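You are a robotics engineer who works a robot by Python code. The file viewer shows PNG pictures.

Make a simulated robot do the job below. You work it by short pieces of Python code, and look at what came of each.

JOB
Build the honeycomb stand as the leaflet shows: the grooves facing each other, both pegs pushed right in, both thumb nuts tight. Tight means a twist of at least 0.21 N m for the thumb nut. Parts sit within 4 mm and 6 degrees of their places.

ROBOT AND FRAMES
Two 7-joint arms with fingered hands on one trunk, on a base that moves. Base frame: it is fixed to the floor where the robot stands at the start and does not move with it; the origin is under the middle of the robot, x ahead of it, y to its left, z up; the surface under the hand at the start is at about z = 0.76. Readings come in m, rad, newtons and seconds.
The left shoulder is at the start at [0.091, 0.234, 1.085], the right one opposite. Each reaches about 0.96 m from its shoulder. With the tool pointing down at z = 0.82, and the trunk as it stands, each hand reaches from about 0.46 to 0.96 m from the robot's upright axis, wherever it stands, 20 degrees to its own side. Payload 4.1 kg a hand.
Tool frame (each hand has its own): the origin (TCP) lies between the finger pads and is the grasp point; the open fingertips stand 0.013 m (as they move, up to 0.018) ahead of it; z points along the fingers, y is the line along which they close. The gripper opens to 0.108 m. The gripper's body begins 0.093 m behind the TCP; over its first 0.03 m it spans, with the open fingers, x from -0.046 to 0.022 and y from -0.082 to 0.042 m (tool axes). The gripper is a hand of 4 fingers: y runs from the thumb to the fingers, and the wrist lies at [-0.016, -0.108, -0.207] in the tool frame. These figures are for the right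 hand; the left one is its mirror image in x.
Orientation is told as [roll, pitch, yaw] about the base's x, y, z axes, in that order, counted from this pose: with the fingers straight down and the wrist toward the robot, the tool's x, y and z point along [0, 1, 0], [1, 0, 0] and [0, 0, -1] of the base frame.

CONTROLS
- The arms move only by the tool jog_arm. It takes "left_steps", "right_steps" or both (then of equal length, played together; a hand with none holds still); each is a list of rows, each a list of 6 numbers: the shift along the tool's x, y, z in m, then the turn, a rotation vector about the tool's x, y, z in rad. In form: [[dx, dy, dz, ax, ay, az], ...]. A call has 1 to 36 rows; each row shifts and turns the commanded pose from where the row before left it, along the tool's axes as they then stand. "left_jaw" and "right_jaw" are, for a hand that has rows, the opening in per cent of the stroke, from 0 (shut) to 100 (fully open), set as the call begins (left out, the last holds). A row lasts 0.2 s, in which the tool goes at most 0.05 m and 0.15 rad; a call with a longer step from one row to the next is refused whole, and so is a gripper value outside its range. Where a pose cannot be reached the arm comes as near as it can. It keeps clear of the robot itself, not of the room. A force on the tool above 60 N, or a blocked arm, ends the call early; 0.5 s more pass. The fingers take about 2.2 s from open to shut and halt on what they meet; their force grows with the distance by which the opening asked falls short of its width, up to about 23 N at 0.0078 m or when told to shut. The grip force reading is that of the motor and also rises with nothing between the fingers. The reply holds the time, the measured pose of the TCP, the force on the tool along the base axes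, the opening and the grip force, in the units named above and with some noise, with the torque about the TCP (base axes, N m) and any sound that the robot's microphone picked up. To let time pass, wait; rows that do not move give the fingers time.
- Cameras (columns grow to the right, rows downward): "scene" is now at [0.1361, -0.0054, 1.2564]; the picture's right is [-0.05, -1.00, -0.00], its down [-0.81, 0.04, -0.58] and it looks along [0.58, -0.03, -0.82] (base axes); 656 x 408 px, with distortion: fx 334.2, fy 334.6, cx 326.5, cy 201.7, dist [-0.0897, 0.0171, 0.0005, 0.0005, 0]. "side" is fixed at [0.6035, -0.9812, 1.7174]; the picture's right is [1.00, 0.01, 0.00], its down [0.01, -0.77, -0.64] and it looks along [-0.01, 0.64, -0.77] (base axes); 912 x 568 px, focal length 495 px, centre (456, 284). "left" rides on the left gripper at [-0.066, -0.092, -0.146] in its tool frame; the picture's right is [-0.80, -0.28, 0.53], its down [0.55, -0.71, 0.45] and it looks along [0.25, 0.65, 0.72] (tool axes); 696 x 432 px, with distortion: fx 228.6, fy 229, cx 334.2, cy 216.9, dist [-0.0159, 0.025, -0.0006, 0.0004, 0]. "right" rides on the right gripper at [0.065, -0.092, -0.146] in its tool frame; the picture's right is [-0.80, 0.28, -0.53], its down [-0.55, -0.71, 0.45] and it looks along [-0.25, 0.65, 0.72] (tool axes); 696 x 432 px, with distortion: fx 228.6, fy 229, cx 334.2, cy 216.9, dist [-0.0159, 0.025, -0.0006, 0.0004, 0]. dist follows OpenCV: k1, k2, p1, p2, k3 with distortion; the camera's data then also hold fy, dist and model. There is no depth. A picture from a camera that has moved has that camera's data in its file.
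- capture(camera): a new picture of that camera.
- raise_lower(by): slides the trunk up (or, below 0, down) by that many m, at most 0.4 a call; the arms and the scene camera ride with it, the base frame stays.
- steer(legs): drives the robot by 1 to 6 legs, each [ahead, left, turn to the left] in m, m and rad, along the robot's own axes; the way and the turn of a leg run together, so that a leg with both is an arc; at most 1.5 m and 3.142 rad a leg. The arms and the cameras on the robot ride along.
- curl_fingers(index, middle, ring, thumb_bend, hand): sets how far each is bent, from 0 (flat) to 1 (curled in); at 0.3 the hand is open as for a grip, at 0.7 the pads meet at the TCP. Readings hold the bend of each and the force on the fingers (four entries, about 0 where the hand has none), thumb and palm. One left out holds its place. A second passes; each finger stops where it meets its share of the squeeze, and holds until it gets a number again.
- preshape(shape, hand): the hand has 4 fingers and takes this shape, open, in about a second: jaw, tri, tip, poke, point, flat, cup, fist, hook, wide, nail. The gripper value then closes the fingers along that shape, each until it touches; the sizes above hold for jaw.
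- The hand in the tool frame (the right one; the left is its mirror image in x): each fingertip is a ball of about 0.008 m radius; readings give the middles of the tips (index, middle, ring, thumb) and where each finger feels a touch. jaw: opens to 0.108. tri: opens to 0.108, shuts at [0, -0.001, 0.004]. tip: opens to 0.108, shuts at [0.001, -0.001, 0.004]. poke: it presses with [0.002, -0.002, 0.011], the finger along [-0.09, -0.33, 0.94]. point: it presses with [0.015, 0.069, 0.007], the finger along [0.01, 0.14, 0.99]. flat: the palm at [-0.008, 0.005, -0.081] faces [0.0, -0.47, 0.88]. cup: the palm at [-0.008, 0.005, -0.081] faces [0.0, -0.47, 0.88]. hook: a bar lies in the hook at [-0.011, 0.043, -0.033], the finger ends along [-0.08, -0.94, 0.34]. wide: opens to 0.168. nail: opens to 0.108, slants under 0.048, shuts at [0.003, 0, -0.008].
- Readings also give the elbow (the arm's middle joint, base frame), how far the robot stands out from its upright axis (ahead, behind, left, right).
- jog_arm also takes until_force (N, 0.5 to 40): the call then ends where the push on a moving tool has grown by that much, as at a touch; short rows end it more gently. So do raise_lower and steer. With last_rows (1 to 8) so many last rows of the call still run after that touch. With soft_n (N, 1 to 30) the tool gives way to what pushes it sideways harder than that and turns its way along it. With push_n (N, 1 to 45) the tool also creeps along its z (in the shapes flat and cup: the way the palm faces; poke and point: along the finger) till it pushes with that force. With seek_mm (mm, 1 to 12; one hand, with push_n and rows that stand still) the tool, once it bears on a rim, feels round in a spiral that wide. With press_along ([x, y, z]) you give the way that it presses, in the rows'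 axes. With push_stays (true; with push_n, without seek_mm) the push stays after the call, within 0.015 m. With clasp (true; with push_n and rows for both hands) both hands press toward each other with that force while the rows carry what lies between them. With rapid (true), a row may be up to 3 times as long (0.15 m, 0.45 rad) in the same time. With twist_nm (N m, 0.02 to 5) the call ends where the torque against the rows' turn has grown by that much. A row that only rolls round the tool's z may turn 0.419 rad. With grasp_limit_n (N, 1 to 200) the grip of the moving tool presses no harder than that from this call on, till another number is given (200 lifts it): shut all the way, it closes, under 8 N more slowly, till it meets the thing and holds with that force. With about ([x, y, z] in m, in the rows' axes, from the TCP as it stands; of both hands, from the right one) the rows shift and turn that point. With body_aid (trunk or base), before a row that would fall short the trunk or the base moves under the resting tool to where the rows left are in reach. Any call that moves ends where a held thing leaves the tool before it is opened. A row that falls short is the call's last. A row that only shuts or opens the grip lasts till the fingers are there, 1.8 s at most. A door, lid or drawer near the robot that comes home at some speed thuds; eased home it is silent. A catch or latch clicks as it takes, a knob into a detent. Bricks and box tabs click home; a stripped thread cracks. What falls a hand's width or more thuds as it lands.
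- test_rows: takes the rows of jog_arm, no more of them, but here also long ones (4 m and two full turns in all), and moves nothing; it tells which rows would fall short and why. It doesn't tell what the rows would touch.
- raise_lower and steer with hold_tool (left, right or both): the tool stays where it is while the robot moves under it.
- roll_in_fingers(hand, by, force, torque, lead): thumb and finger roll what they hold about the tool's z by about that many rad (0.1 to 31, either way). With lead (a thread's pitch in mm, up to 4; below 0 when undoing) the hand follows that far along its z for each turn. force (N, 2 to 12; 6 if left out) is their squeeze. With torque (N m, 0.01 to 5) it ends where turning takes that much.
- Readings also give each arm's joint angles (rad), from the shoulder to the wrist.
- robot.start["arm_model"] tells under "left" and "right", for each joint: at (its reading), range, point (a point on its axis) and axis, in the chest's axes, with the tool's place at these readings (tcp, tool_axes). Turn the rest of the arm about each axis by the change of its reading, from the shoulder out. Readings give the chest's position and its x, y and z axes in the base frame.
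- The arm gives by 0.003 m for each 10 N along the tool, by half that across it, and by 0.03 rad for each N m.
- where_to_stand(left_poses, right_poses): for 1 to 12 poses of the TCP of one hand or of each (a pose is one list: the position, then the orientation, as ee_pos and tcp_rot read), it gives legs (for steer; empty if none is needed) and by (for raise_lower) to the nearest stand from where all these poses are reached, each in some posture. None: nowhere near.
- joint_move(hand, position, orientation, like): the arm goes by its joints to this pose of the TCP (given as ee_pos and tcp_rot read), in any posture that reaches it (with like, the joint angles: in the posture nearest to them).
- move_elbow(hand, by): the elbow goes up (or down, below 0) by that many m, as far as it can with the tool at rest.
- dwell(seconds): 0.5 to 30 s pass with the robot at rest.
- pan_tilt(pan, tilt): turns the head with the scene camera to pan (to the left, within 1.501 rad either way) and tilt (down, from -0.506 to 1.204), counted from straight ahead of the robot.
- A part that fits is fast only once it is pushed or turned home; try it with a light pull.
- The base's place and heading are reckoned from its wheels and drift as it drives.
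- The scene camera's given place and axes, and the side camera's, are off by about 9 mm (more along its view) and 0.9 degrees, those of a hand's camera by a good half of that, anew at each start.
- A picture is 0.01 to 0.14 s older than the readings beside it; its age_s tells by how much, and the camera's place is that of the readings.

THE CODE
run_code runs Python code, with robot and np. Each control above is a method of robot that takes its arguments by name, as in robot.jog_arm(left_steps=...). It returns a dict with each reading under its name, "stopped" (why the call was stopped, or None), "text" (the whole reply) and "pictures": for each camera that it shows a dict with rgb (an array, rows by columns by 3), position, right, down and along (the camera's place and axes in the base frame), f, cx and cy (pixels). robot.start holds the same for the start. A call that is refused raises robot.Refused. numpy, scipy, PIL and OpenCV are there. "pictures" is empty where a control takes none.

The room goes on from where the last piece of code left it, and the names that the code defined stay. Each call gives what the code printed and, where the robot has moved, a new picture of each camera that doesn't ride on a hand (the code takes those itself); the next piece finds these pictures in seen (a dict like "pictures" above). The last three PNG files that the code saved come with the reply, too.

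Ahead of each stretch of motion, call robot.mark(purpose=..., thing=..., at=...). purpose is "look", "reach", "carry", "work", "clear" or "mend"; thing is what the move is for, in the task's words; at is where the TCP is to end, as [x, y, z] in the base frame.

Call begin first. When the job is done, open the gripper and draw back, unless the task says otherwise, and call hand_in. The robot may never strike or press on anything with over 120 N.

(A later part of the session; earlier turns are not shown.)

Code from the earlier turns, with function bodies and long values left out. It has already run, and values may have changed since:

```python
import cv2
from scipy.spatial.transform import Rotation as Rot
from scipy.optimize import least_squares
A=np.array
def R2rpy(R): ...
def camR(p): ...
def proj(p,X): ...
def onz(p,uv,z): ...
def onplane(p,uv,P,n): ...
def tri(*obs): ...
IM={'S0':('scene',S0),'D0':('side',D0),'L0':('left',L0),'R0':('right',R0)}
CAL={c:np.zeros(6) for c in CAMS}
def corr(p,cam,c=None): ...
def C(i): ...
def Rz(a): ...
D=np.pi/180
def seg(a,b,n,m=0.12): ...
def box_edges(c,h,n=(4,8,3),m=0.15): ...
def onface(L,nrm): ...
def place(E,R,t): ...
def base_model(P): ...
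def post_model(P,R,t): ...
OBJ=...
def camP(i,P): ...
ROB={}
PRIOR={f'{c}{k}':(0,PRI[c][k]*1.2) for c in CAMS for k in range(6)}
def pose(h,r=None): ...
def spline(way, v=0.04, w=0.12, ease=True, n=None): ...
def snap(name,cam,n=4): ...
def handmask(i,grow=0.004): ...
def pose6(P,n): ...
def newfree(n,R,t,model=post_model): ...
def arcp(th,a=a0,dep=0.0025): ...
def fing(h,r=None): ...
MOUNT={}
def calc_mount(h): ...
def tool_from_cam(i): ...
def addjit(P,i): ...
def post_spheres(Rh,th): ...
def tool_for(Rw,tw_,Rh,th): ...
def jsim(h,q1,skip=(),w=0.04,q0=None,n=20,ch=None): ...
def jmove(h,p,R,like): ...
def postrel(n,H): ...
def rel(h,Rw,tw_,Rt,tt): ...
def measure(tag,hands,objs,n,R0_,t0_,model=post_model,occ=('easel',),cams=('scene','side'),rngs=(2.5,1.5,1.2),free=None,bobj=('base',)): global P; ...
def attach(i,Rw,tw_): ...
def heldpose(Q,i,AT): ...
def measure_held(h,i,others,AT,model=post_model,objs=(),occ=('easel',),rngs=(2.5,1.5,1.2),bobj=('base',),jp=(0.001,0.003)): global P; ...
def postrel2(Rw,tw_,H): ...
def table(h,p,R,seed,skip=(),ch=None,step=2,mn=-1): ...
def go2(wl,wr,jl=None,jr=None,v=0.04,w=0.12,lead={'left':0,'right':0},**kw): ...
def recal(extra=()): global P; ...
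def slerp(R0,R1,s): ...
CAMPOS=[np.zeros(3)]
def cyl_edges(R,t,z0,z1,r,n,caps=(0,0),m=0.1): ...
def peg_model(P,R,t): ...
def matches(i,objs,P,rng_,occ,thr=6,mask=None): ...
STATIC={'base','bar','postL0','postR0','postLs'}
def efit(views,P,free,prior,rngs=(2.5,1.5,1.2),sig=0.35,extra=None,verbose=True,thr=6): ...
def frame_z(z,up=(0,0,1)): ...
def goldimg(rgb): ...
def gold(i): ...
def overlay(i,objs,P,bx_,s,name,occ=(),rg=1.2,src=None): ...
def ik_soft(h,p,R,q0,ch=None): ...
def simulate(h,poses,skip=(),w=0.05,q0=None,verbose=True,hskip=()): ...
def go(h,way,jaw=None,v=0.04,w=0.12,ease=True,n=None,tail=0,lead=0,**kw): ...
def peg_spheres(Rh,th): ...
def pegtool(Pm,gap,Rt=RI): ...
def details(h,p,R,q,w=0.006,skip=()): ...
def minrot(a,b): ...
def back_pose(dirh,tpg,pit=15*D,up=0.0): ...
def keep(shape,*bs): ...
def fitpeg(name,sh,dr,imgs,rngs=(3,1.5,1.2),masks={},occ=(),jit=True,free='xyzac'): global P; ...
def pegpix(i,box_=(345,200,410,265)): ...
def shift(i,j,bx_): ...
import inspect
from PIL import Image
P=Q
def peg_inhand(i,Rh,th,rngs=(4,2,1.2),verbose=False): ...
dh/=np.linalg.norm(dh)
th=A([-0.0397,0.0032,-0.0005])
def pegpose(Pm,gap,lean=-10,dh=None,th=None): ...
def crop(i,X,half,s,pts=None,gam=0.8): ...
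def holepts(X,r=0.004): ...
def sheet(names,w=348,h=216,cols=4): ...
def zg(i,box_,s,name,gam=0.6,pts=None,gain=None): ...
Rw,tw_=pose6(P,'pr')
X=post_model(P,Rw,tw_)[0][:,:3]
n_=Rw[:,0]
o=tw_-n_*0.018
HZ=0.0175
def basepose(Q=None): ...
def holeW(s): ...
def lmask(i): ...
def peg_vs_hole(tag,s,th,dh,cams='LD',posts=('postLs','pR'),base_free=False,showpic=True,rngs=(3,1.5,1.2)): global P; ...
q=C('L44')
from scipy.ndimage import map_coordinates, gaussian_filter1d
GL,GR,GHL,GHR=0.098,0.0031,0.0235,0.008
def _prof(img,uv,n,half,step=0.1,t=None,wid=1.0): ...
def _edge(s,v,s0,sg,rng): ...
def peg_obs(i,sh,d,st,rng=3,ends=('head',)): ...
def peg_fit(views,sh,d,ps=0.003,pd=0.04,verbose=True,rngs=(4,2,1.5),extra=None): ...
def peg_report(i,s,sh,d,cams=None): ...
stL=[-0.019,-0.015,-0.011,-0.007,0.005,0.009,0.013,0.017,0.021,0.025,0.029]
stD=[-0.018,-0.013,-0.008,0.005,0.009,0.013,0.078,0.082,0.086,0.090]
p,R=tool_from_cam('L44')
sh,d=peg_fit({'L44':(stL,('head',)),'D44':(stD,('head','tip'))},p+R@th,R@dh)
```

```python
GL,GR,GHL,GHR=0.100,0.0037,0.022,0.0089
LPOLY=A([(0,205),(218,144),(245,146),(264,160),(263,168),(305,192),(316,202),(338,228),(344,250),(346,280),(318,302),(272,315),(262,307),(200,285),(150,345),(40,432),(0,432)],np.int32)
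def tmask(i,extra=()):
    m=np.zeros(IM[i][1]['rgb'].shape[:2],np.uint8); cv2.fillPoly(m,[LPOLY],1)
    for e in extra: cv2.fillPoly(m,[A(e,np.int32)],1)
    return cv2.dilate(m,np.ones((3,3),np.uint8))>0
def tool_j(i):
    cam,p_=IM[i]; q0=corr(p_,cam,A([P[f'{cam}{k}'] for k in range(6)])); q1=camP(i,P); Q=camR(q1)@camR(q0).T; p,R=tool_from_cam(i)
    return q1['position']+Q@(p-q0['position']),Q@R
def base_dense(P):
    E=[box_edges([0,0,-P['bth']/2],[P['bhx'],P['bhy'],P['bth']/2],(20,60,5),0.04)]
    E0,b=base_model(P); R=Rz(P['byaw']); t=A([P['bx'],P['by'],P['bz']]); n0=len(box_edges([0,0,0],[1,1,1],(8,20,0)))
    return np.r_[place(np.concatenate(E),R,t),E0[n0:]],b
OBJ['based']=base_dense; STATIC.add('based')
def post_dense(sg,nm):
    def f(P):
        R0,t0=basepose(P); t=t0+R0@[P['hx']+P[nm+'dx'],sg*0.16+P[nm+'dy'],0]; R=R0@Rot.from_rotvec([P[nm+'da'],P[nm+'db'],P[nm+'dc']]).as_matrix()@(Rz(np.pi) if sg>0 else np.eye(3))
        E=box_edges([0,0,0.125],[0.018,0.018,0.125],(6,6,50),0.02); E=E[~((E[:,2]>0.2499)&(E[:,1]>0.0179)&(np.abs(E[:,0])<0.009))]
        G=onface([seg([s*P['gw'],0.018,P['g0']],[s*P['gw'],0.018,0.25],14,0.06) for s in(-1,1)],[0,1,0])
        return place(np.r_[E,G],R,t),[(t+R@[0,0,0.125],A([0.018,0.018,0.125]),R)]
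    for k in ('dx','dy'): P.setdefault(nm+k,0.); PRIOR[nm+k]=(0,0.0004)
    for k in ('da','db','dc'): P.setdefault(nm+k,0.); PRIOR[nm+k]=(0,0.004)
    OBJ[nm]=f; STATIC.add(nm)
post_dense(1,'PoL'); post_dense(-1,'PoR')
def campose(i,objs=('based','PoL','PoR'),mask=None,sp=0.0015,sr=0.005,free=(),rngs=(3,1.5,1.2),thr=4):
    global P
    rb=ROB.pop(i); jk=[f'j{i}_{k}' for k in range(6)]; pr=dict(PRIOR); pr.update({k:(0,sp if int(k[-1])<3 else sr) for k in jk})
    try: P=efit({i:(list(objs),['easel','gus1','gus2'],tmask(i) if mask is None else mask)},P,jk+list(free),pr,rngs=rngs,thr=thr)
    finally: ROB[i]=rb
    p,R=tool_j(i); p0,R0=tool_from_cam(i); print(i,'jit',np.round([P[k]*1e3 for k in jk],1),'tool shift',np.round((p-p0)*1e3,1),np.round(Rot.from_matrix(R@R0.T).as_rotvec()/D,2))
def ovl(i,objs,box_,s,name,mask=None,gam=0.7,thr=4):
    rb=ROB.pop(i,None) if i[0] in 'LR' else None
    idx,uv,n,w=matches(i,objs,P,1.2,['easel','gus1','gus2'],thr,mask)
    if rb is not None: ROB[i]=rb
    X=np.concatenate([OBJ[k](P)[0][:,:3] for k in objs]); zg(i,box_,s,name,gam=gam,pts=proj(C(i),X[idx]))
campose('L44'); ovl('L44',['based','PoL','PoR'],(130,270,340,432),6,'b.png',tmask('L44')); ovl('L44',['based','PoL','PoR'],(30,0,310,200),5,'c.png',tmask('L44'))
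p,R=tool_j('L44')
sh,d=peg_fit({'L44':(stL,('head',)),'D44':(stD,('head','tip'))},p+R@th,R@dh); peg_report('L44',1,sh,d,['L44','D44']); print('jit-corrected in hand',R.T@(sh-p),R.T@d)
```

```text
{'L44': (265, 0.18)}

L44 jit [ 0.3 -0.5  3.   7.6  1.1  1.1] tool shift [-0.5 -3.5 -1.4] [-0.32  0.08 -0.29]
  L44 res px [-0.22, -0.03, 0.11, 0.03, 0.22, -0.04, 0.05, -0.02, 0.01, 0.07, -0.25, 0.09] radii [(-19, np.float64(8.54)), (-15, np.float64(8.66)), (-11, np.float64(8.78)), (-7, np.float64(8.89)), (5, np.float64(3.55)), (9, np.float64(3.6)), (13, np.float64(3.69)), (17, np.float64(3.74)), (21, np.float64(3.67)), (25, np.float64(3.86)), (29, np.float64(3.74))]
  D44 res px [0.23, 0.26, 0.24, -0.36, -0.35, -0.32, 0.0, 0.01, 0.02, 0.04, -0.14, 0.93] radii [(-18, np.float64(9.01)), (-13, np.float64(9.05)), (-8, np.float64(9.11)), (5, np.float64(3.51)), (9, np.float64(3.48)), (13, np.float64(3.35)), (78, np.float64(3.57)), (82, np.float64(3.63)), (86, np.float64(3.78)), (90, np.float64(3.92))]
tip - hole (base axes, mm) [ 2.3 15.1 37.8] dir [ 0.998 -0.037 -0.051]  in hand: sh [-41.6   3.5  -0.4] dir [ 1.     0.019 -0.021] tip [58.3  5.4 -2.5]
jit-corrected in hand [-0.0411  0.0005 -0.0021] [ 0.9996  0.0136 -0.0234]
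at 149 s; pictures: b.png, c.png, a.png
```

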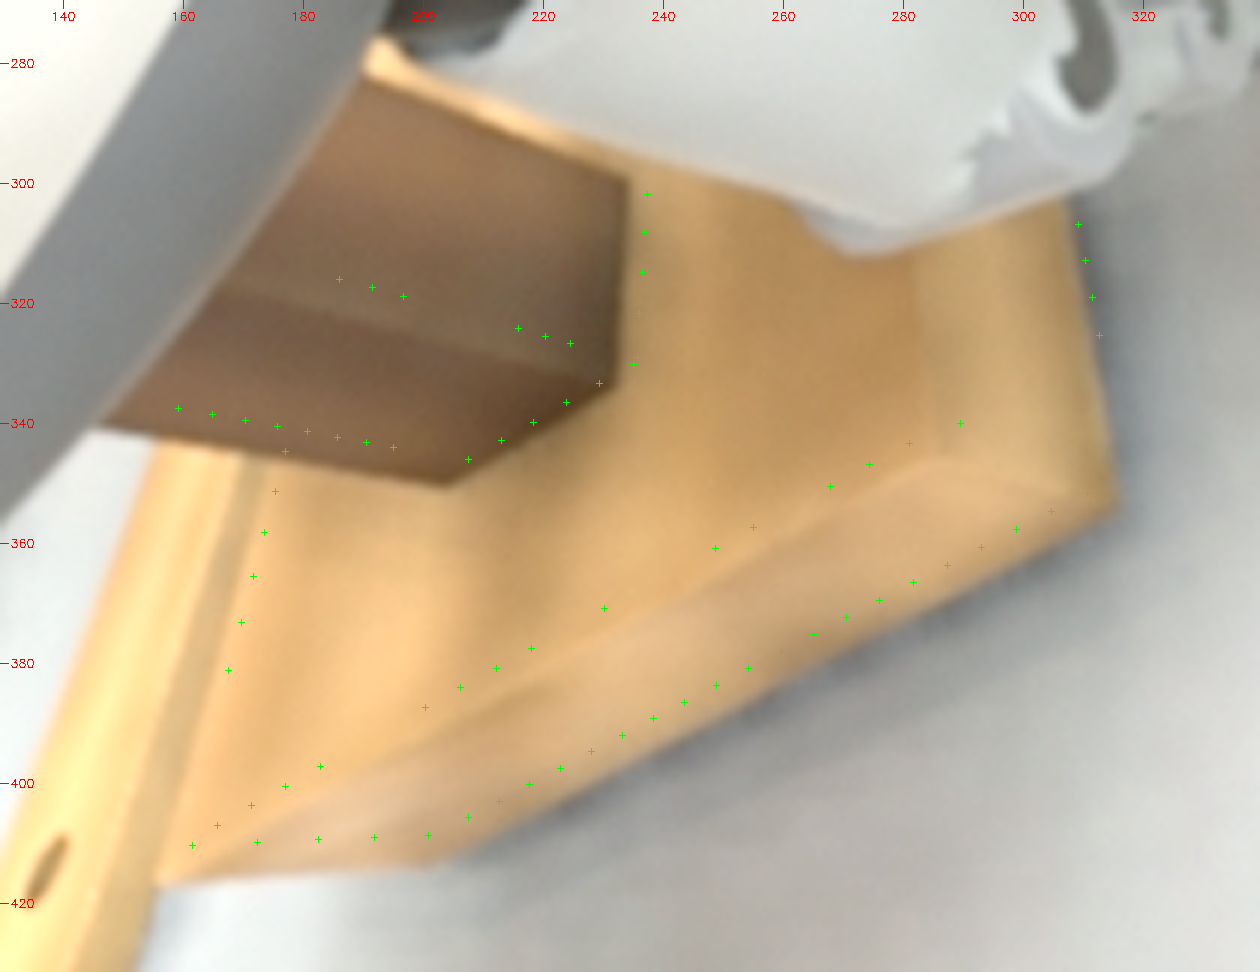

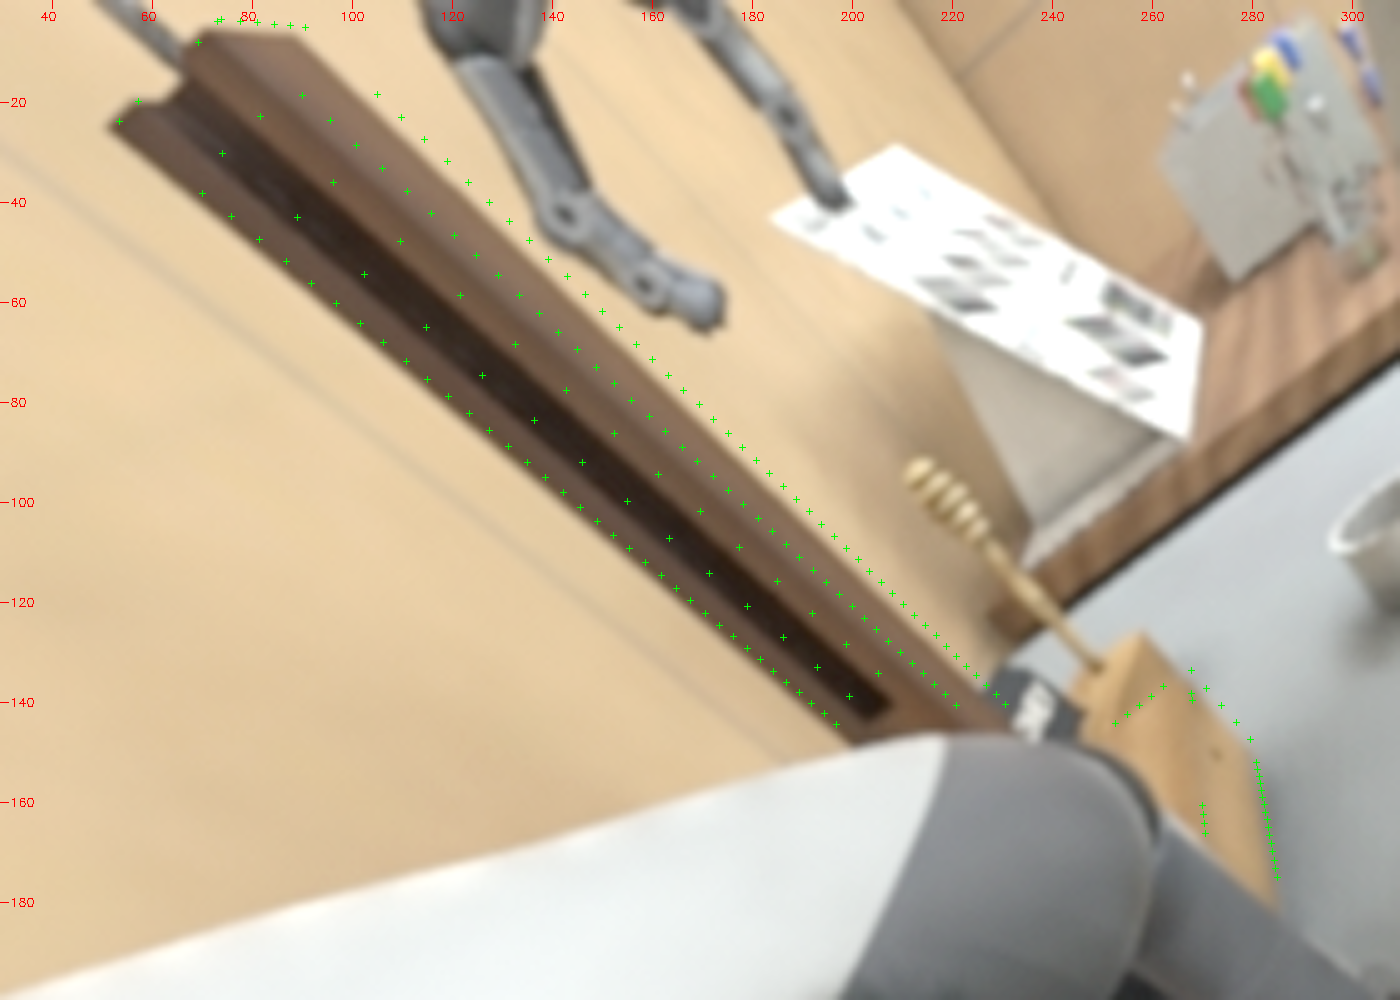

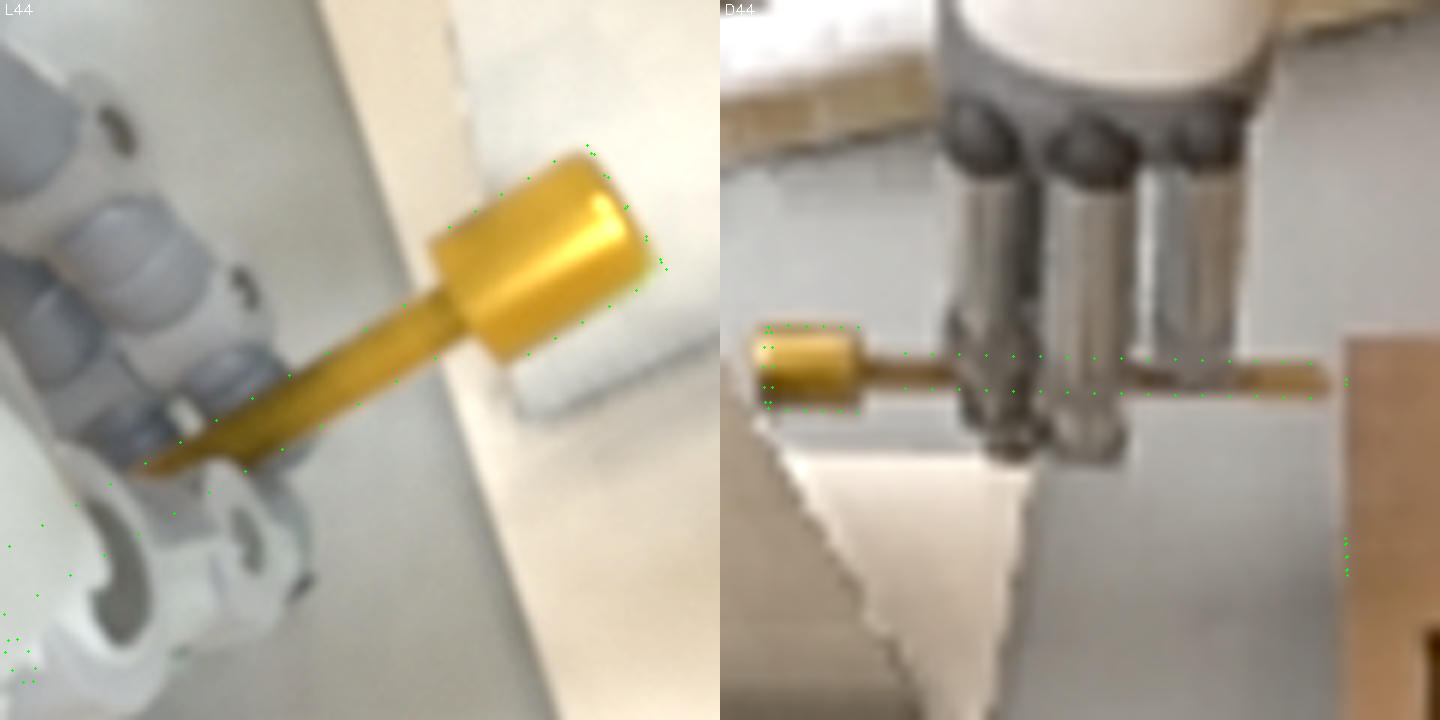

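```python
def CJ(i): return camP(i,P)
for fn in (crop,peg_obs,peg_fit,peg_report,ovl):
    src=inspect.getsource(fn).replace('C(i)','CJ(i)').replace('C(j)','CJ(j)').replace('tool_from_cam(i)','tool_j(i)'); exec(src,globals())
ovl('L44',['based','PoL','PoR'],(130,270,340,432),6,'b.png',tmask('L44')); ovl('L44',['based','PoL','PoR'],(30,0,310,200),5,'c.png',tmask('L44'))
p,R=tool_j('L44')
sh,d=peg_fit({'L44':(stL,('head',)),'D44':(stD,('head','tip'))},p+R@th,R@dh); peg_report('L44',1,sh,d,['L44','D44'])
print(CAL, [P[f'left{k}'] for k in range(6)])
print({i:np.round([P.get(f'j{i}_{k}',0)*1e3 for k in range(6)],1).tolist() for i in IM if i[0]=='L' and not i.endswith('g') and any(P.get(f'j{i}_{k}',0) for k in range(6))})
```

```text
L44 res px [-0.25, -0.04, 0.1, 0.02, 0.26, -0.01, 0.12, -0.0, 0.06, -0.14, -0.13, 0.04] radii [(-19, np.float64(8.39)), (-15, np.float64(8.5)), (-11, np.float64(8.61)), (-7, np.float64(8.73)), (5, np.float64(3.47)), (9, np.float64(3.55)), (13, np.float64(3.6)), (17, np.float64(3.67)), (21, np.float64(3.61)), (25, np.float64(3.66)), (29, np.float64(3.67))]
  D44 res px [0.21, 0.26, 0.25, -0.35, -0.36, -0.32, 0.0, 0.01, 0.02, 0.05, 0.04, 0.8] radii [(-18, np.float64(9.03)), (-13, np.float64(9.03)), (-8, np.float64(9.1)), (5, np.float64(3.51)), (9, np.float64(3.47)), (13, np.float64(3.39)), (78, np.float64(3.56)), (82, np.float64(3.6)), (86, np.float64(3.76)), (90, np.float64(3.89))]
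tip - hole (base axes, mm) [ 1.8 13.6 39.3] dir [ 0.998 -0.041 -0.048]  in hand: sh [-41.7   1.8  -3.1] dir [ 1.     0.017 -0.026] tip [58.2  3.5 -5.7]
{'scene': array([ 0.0029, -0.0076, -0.0242,  0.012 ,  0.0003, -0.0174]), 'side': array([-0.0023,  0.002 , -0.0039,  0.0055, -0.0006, -0.0035]), 'left': array([ 0.0047, -0.0005,  0.0056, -0.0085,  0.0087,  0.0031]), 'right': array([ 0.0025, -0.0006, -0.004 , -0.0042, -0.0054, -0.0001])} [np.float64(0.004733800010181263), np.float64(-0.0004990698012670814), np.float64(0.005582737524605615), np.float64(-0.008539081029298784), np.float64(0.008682880117988774), np.float64(0.0031282539628496105)]
{'L0': [0.4, 0.1, 0.6, -1.1, -0.6, -0.5], 'L1': [-0.2, 0.1, -0.2, -0.5, -0.4, 0.5], 'L2': [0.3, 0.0, 0.1, 0.5, 0.8, -0.1], 'L14': [-0.2, 0.2, -0.1, -0.9, -0.5, 0.4], 'L17': [-0.4, 0.1, -0.0, -1.3, -0.3, 0.7], 'L18': [0.3, 0.0, -0.1, -0.0, 0.7, -0.0], 'L19': [0.0, -0.4, -0.5, 2.3, 1.2, -0.3], 'L20': [-1.2, 0.1, 0.1, 4.1, 0.0, -0.9], 'L21': [-0.4, 0.9, 0.6, 4.1, 1.9, -0.6], 'L22': [-0.7, 0.6, -0.7, 3.6, 0.9, -2.0], 'L44': [0.3, -0.5, 3.0, 7.6, 1.1, 1.1]}
at 149 s; pictures: b.png, c.png, a.png
```

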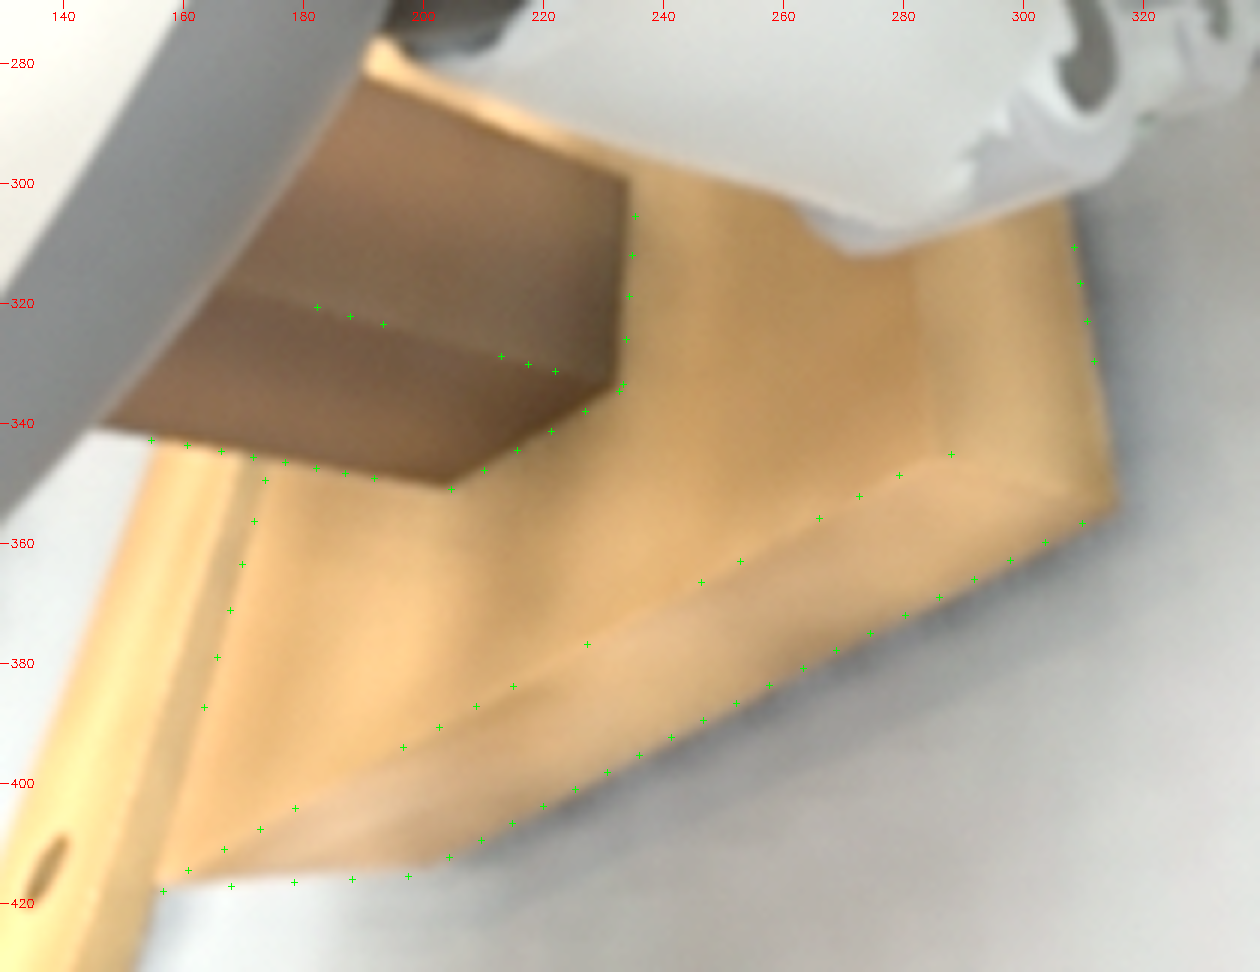

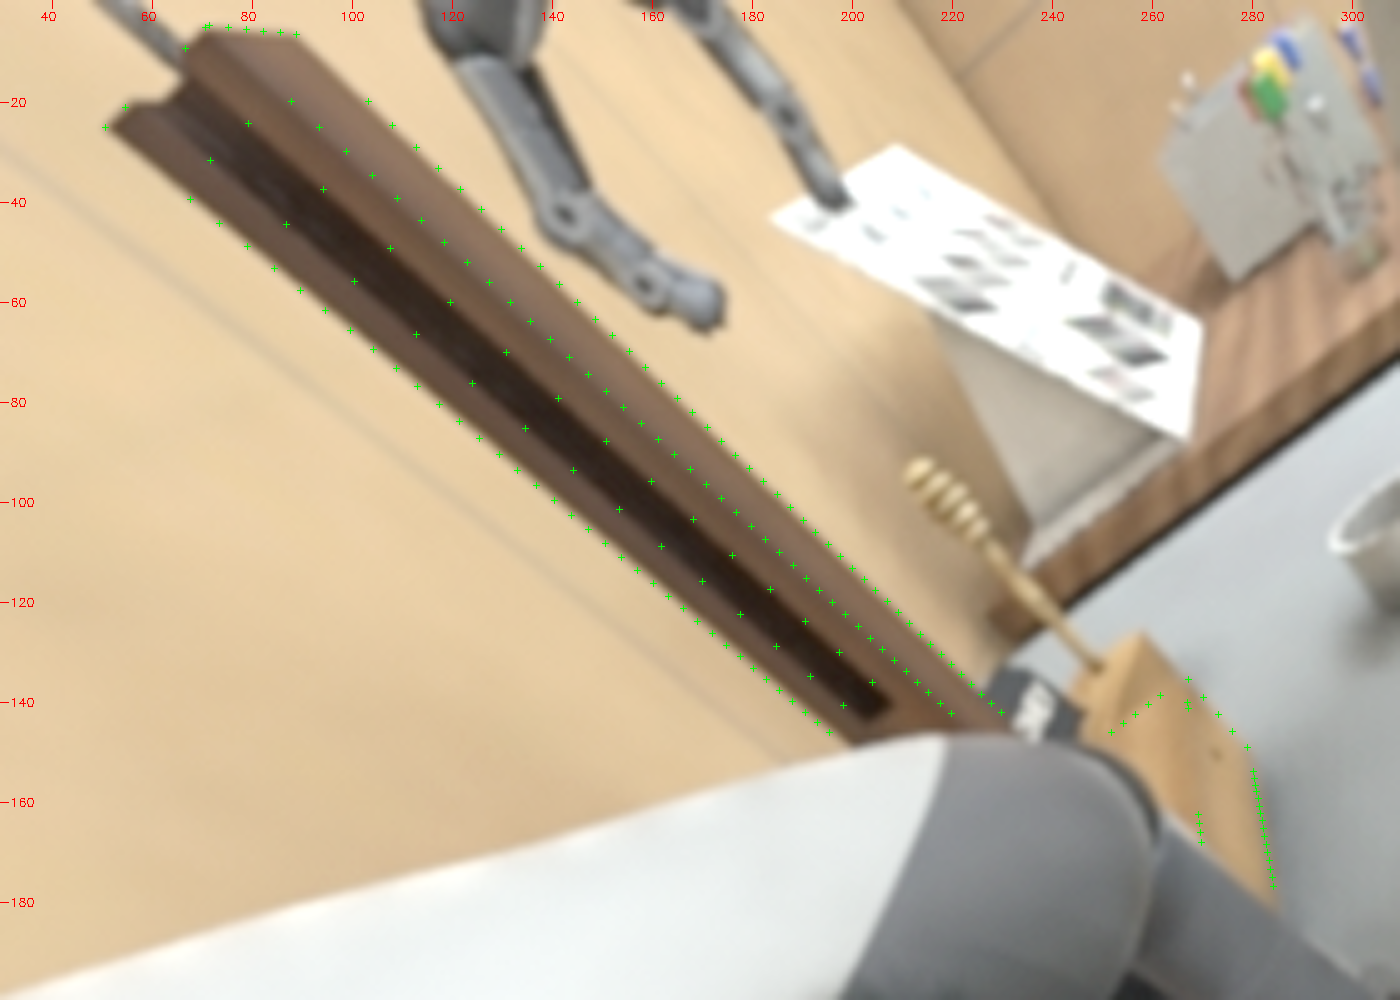

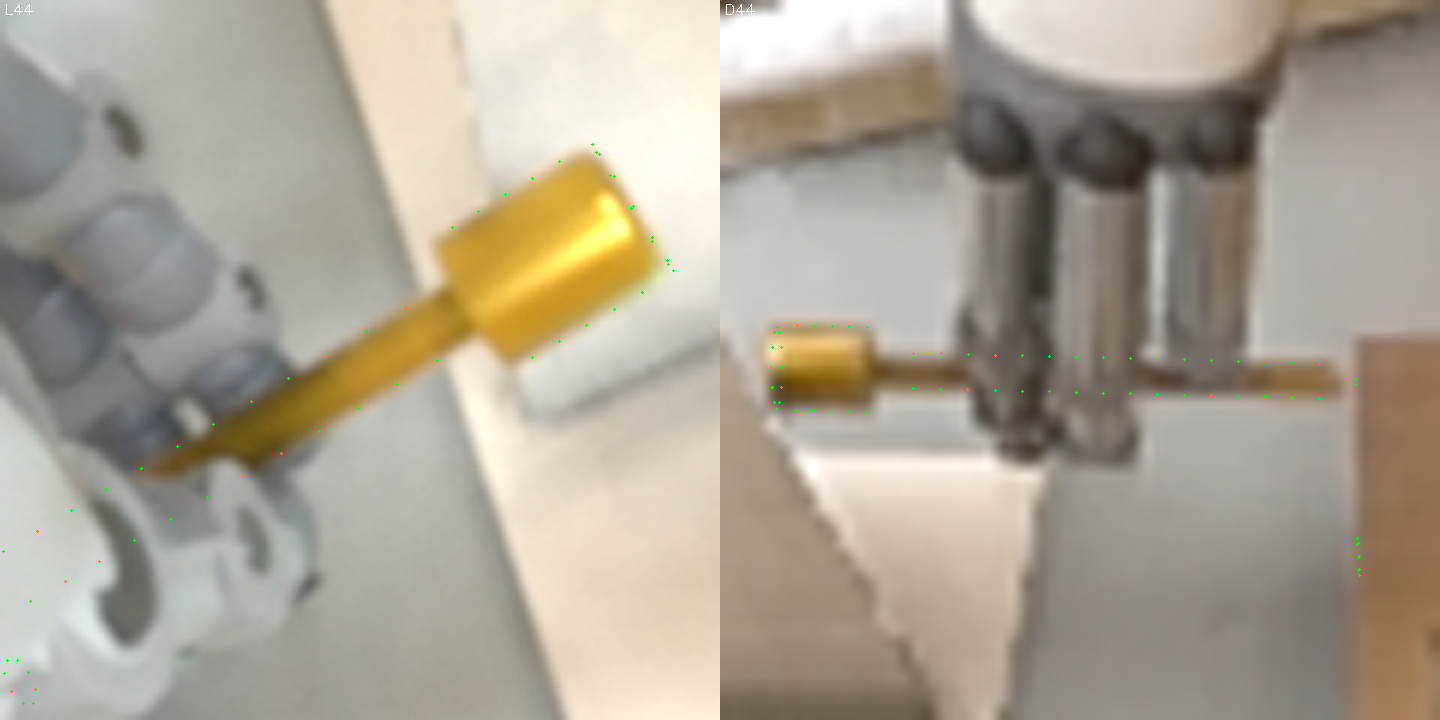

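```python
GL=0.097
zg('L44',(340,130,600,350),5,'a.png',gam=0.9)
zg('D44',(330,195,400,275),12,'b.png',gam=1.3)
```

```text
at 149 s; pictures: a.png, b.png
```

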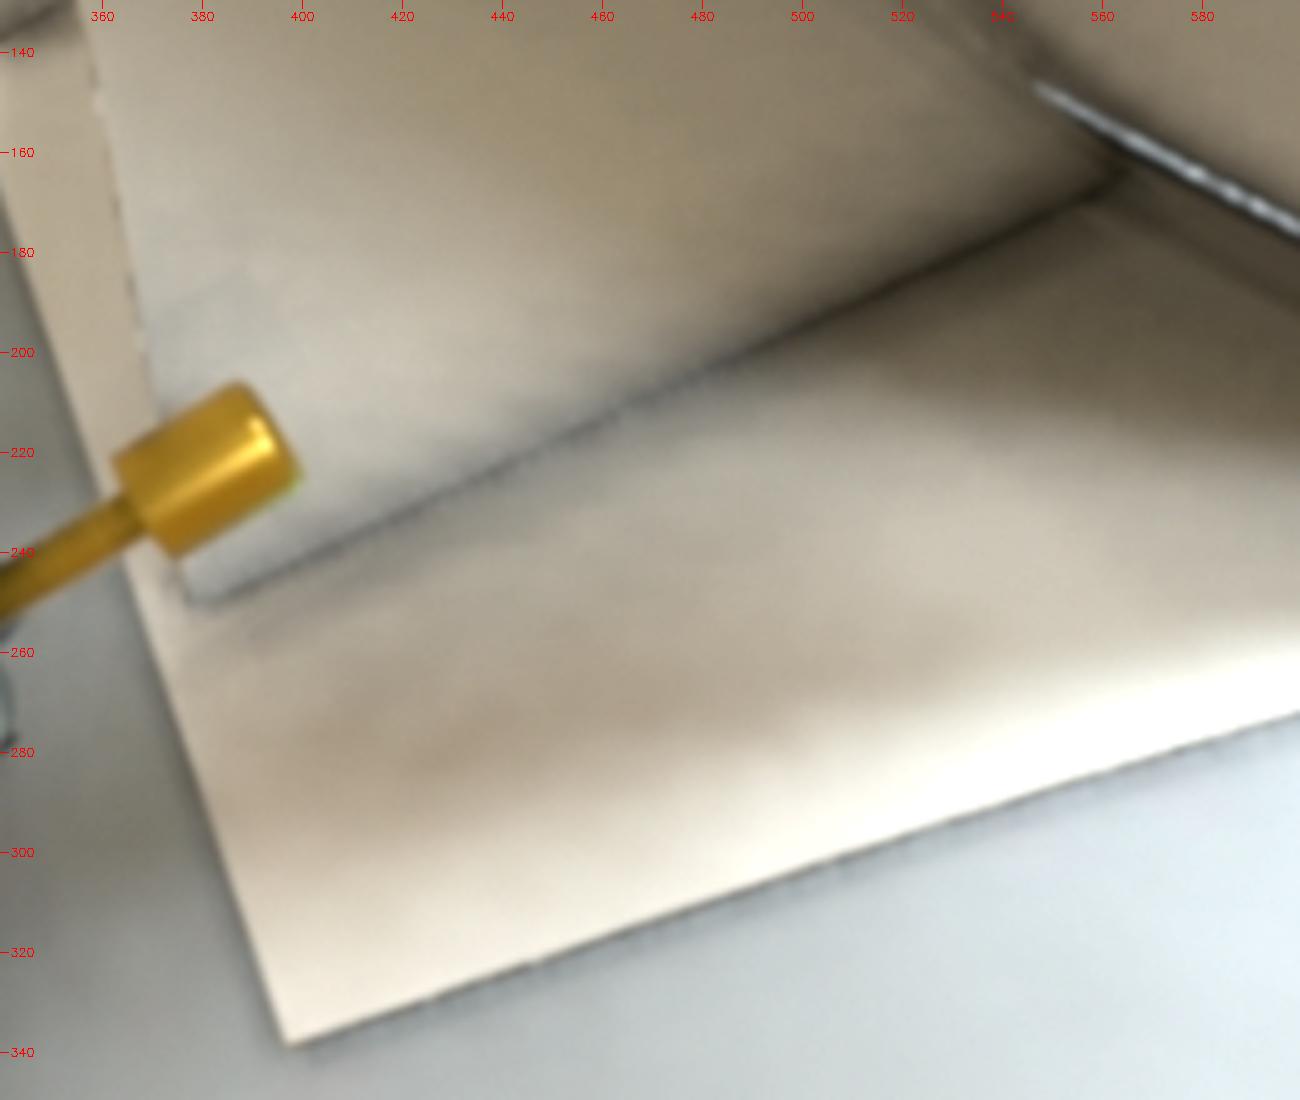

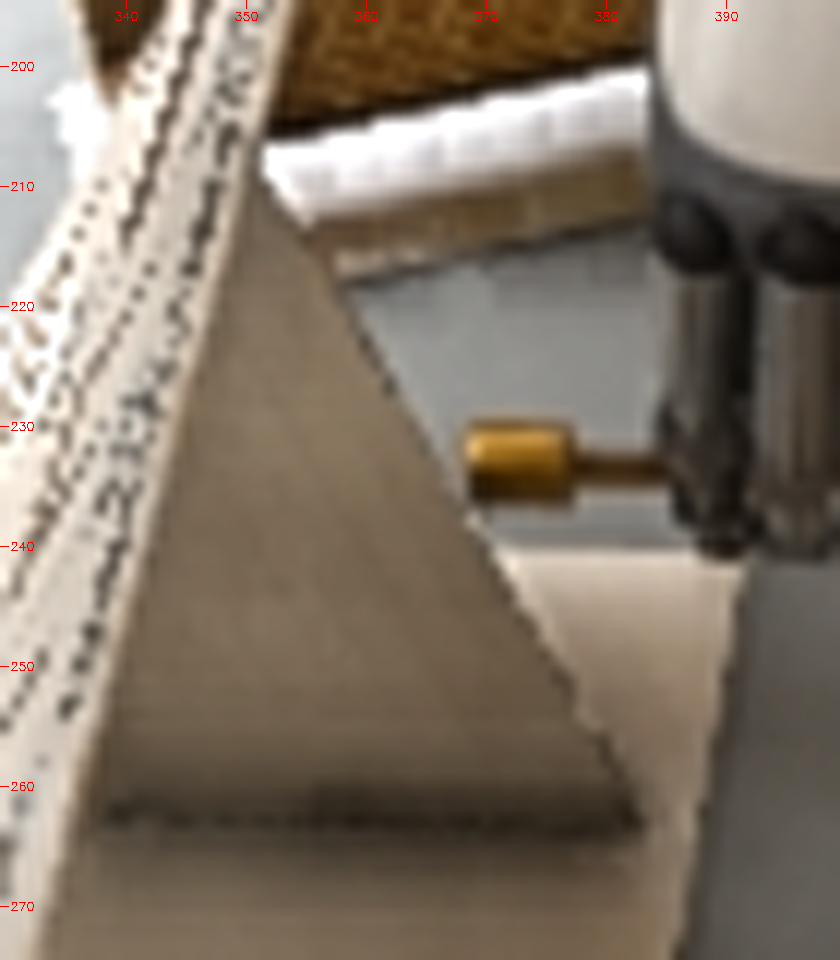

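```python
q=CJ('L44'); qd=CJ('D44')
print(tri((q,(377.5,251.5)),(qd,(383.3,263.7))))
print(tri((q,(397.3,338.8)),(qd,(392.0,240.2))))
for z in (0.760,0.762,0.764):
    print(z,onz(q,(380,251.3),z),onz(q,(450,219),z),onz(q,(550,171),z),'side',onz(qd,(383.3,263.7),z),onz(qd,(350,262.6),z))
for uv in ((370,238.5),(376,250.5),(360,222.5)): print(onplane(qd,uv,A([0.4,-0.119,0]),A([0.026,1,0])))
```

```text
(array([ 0.4047, -0.1183,  0.7607]), [array([ 1.2, -0.9]), array([ 0.6, -0.1])])
(array([ 0.4182, -0.0345,  0.7631]), [array([ 0.1, -0. ]), array([ 0., -0.])])
0.76 [ 0.4039 -0.1173  0.76  ] [ 0.3291 -0.1144  0.76  ] [ 0.2406 -0.1132  0.76  ] side [ 0.403 -0.118  0.76 ] [ 0.3154 -0.1152  0.76  ]
0.762 [ 0.4036 -0.1159  0.762 ] [ 0.3295 -0.113   0.762 ] [ 0.2419 -0.1119  0.762 ] side [ 0.4034 -0.1198  0.762 ] [ 0.316  -0.1171  0.762 ]
0.764 [ 0.4033 -0.1146  0.764 ] [ 0.33   -0.1117  0.764 ] [ 0.2432 -0.1106  0.764 ] side [ 0.4038 -0.1216  0.764 ] [ 0.3166 -0.1189  0.764 ]
[ 0.3805 -0.1185  0.8528]
[ 0.3902 -0.1187  0.8104]
[ 0.3635 -0.1181  0.9058]
at 149 s; pictures: none, as the robot has not moved
```

```python
sh,d=peg_fit({'L44':(stL,('head',)),'D44':(stD,('head','tip'))},sh,d,verbose=False); peg_report('L44',1,sh,d)
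def peg_move(s,sh,d,off,dyaw=0.,dpitch=0.,i=None):
    # hand pose (in reading coordinates) that puts the tip at hole+off (base axes)
    Rb,tb=basepose(); dt=Rb@A([1,dyaw,dpitch]); dt/=np.linalg.norm(dt); Q=minrot(d,dt); tip=sh+d*GL
    p,R=pose('left') if i is None else tool_from_cam(i)
    pj,Rj=tool_j(i); pn=Q@(pj-tip)+holeW(s)+Rb@A(off)
    p0,R0=pose('left')
    return p0+(pn-pj),Q@R0
w1=peg_move(1,sh,d,[-0.005,0.007,0.014],-0.012,0,'L44'); w2=peg_move(1,sh,d,[-0.005,0.0005,0.0],-0.012,0,'L44'); print(w2[0],R2rpy(w2[1])/D)
simulate('left',spline([pose('left'),w1,w2],0.008,0.05),w=0.003)
r=go('left',[w1,w2],v=0.008,w=0.05,tail=2); fing('left')
snap('L45','left',6); snap('D45','side',8)
pj,Rj=tool_j('L44'); th,dh=Rj.T@(sh-pj),Rj.T@d
for k in range(6): P[f'jL45_{k}']=P[f'jL44_{k}']
campose('L45'); p,R=tool_j('L45')
sh,d=peg_fit({'L45':(stL,('head',)),'D45':(stD[3:],())},p+R@th,R@dh); peg_report('L45',1,sh,d,['L45','D45'])
ovl('L45',['based','PoL','PoR'],(0,0,460,432),3,'b.png',tmask('L45'))
```

```text
tip - hole (base axes, mm) [-1.2 13.7 39.4] dir [ 0.998 -0.042 -0.049]  in hand: sh [-41.7   1.7  -3.2] dir [ 1.     0.018 -0.025] tip [55.3  3.5 -5.6]
[ 0.431  -0.0952  0.7899] [ -1.5712  -6.3339 -85.4087]
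left rows 8 arm (0.047, 'easel', 4) hand (0.015, 'efoot', 7) held (0.002, 'base', 4) bad [] marg 0.46 j6min 0.05 q [ 0.98  0.96 -2.05  1.98 -0.43 -0.13  1.26] elb [0.425 0.302 1.187]
  go left 10 rows; stopped None err [ 0.5  0.5 -0.4] [-0.1  0.  -0.1] F [-0.1, -0.5, -1.2] w 0.002 q [0.974, 0.963, -2.044, 1.99, -0.429, -0.129, 1.248] elb [0.4223, 0.3047, 1.1879]  clr (0.047, 'easel')
   tips [[-0.0091, 0.0102, 0.0046], [0.0088, 0.0077, 0.0057], [0.0267, -0.0083, -0.0146], [-0.0024, -0.0049, 0.0023]] 
   touch [[-0.0094, 0.0071, -0.0017], [0.0098, 0.0059, -0.0009], [0.0269, 0.0035, -0.0087], [-0.0013, 0.0001, -0.0023]] ff [2.1, 1.3, 0.7, 0.1, 3.5, 0.1] w 0.002 g 4.0 F [-0.45, 0.15, -0.33] T [0.02, -0.01, -0.02]
{'L45': (252, 0.25)}

L45 jit [-0.   0.9  3.   5.8 -0.7  4.7] tool shift [ 1.1 -2.4 -1.8] [-0.22 -0.16 -0.33]
  L45 res px [-0.2, -0.05, 0.04, 0.26, 0.1, -0.01, 0.05, -0.1, 0.05, -0.1, -0.01, 0.0] radii [(-19, np.float64(8.47)), (-15, np.float64(8.34)), (-11, np.float64(8.07)), (-7, np.float64(8.19)), (5, np.float64(3.54)), (9, np.float64(3.63)), (13, np.float64(3.63)), (17, np.float64(3.56)), (21, np.float64(3.63)), (25, np.float64(3.65)), (29, np.float64(3.67))]
  D45 res px [0.06, 0.03, -0.12, 0.08, 0.02, -0.04, -0.04] radii [(5, np.float64(3.52)), (9, np.float64(3.44)), (13, np.float64(3.04)), (78, np.float64(3.28)), (82, np.float64(3.54)), (86, np.float64(3.84)), (90, np.float64(3.85))]
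tip - hole (base axes, mm) [-3.7  0.8 -0.6] dir [ 1.    -0.014  0.003]  in hand: sh [-41.6   1.6  -3.4] dir [ 0.999  0.018 -0.027] tip [55.4  3.4 -6.1]
at 151 s; pictures: scene, side, a.png, b.png
```

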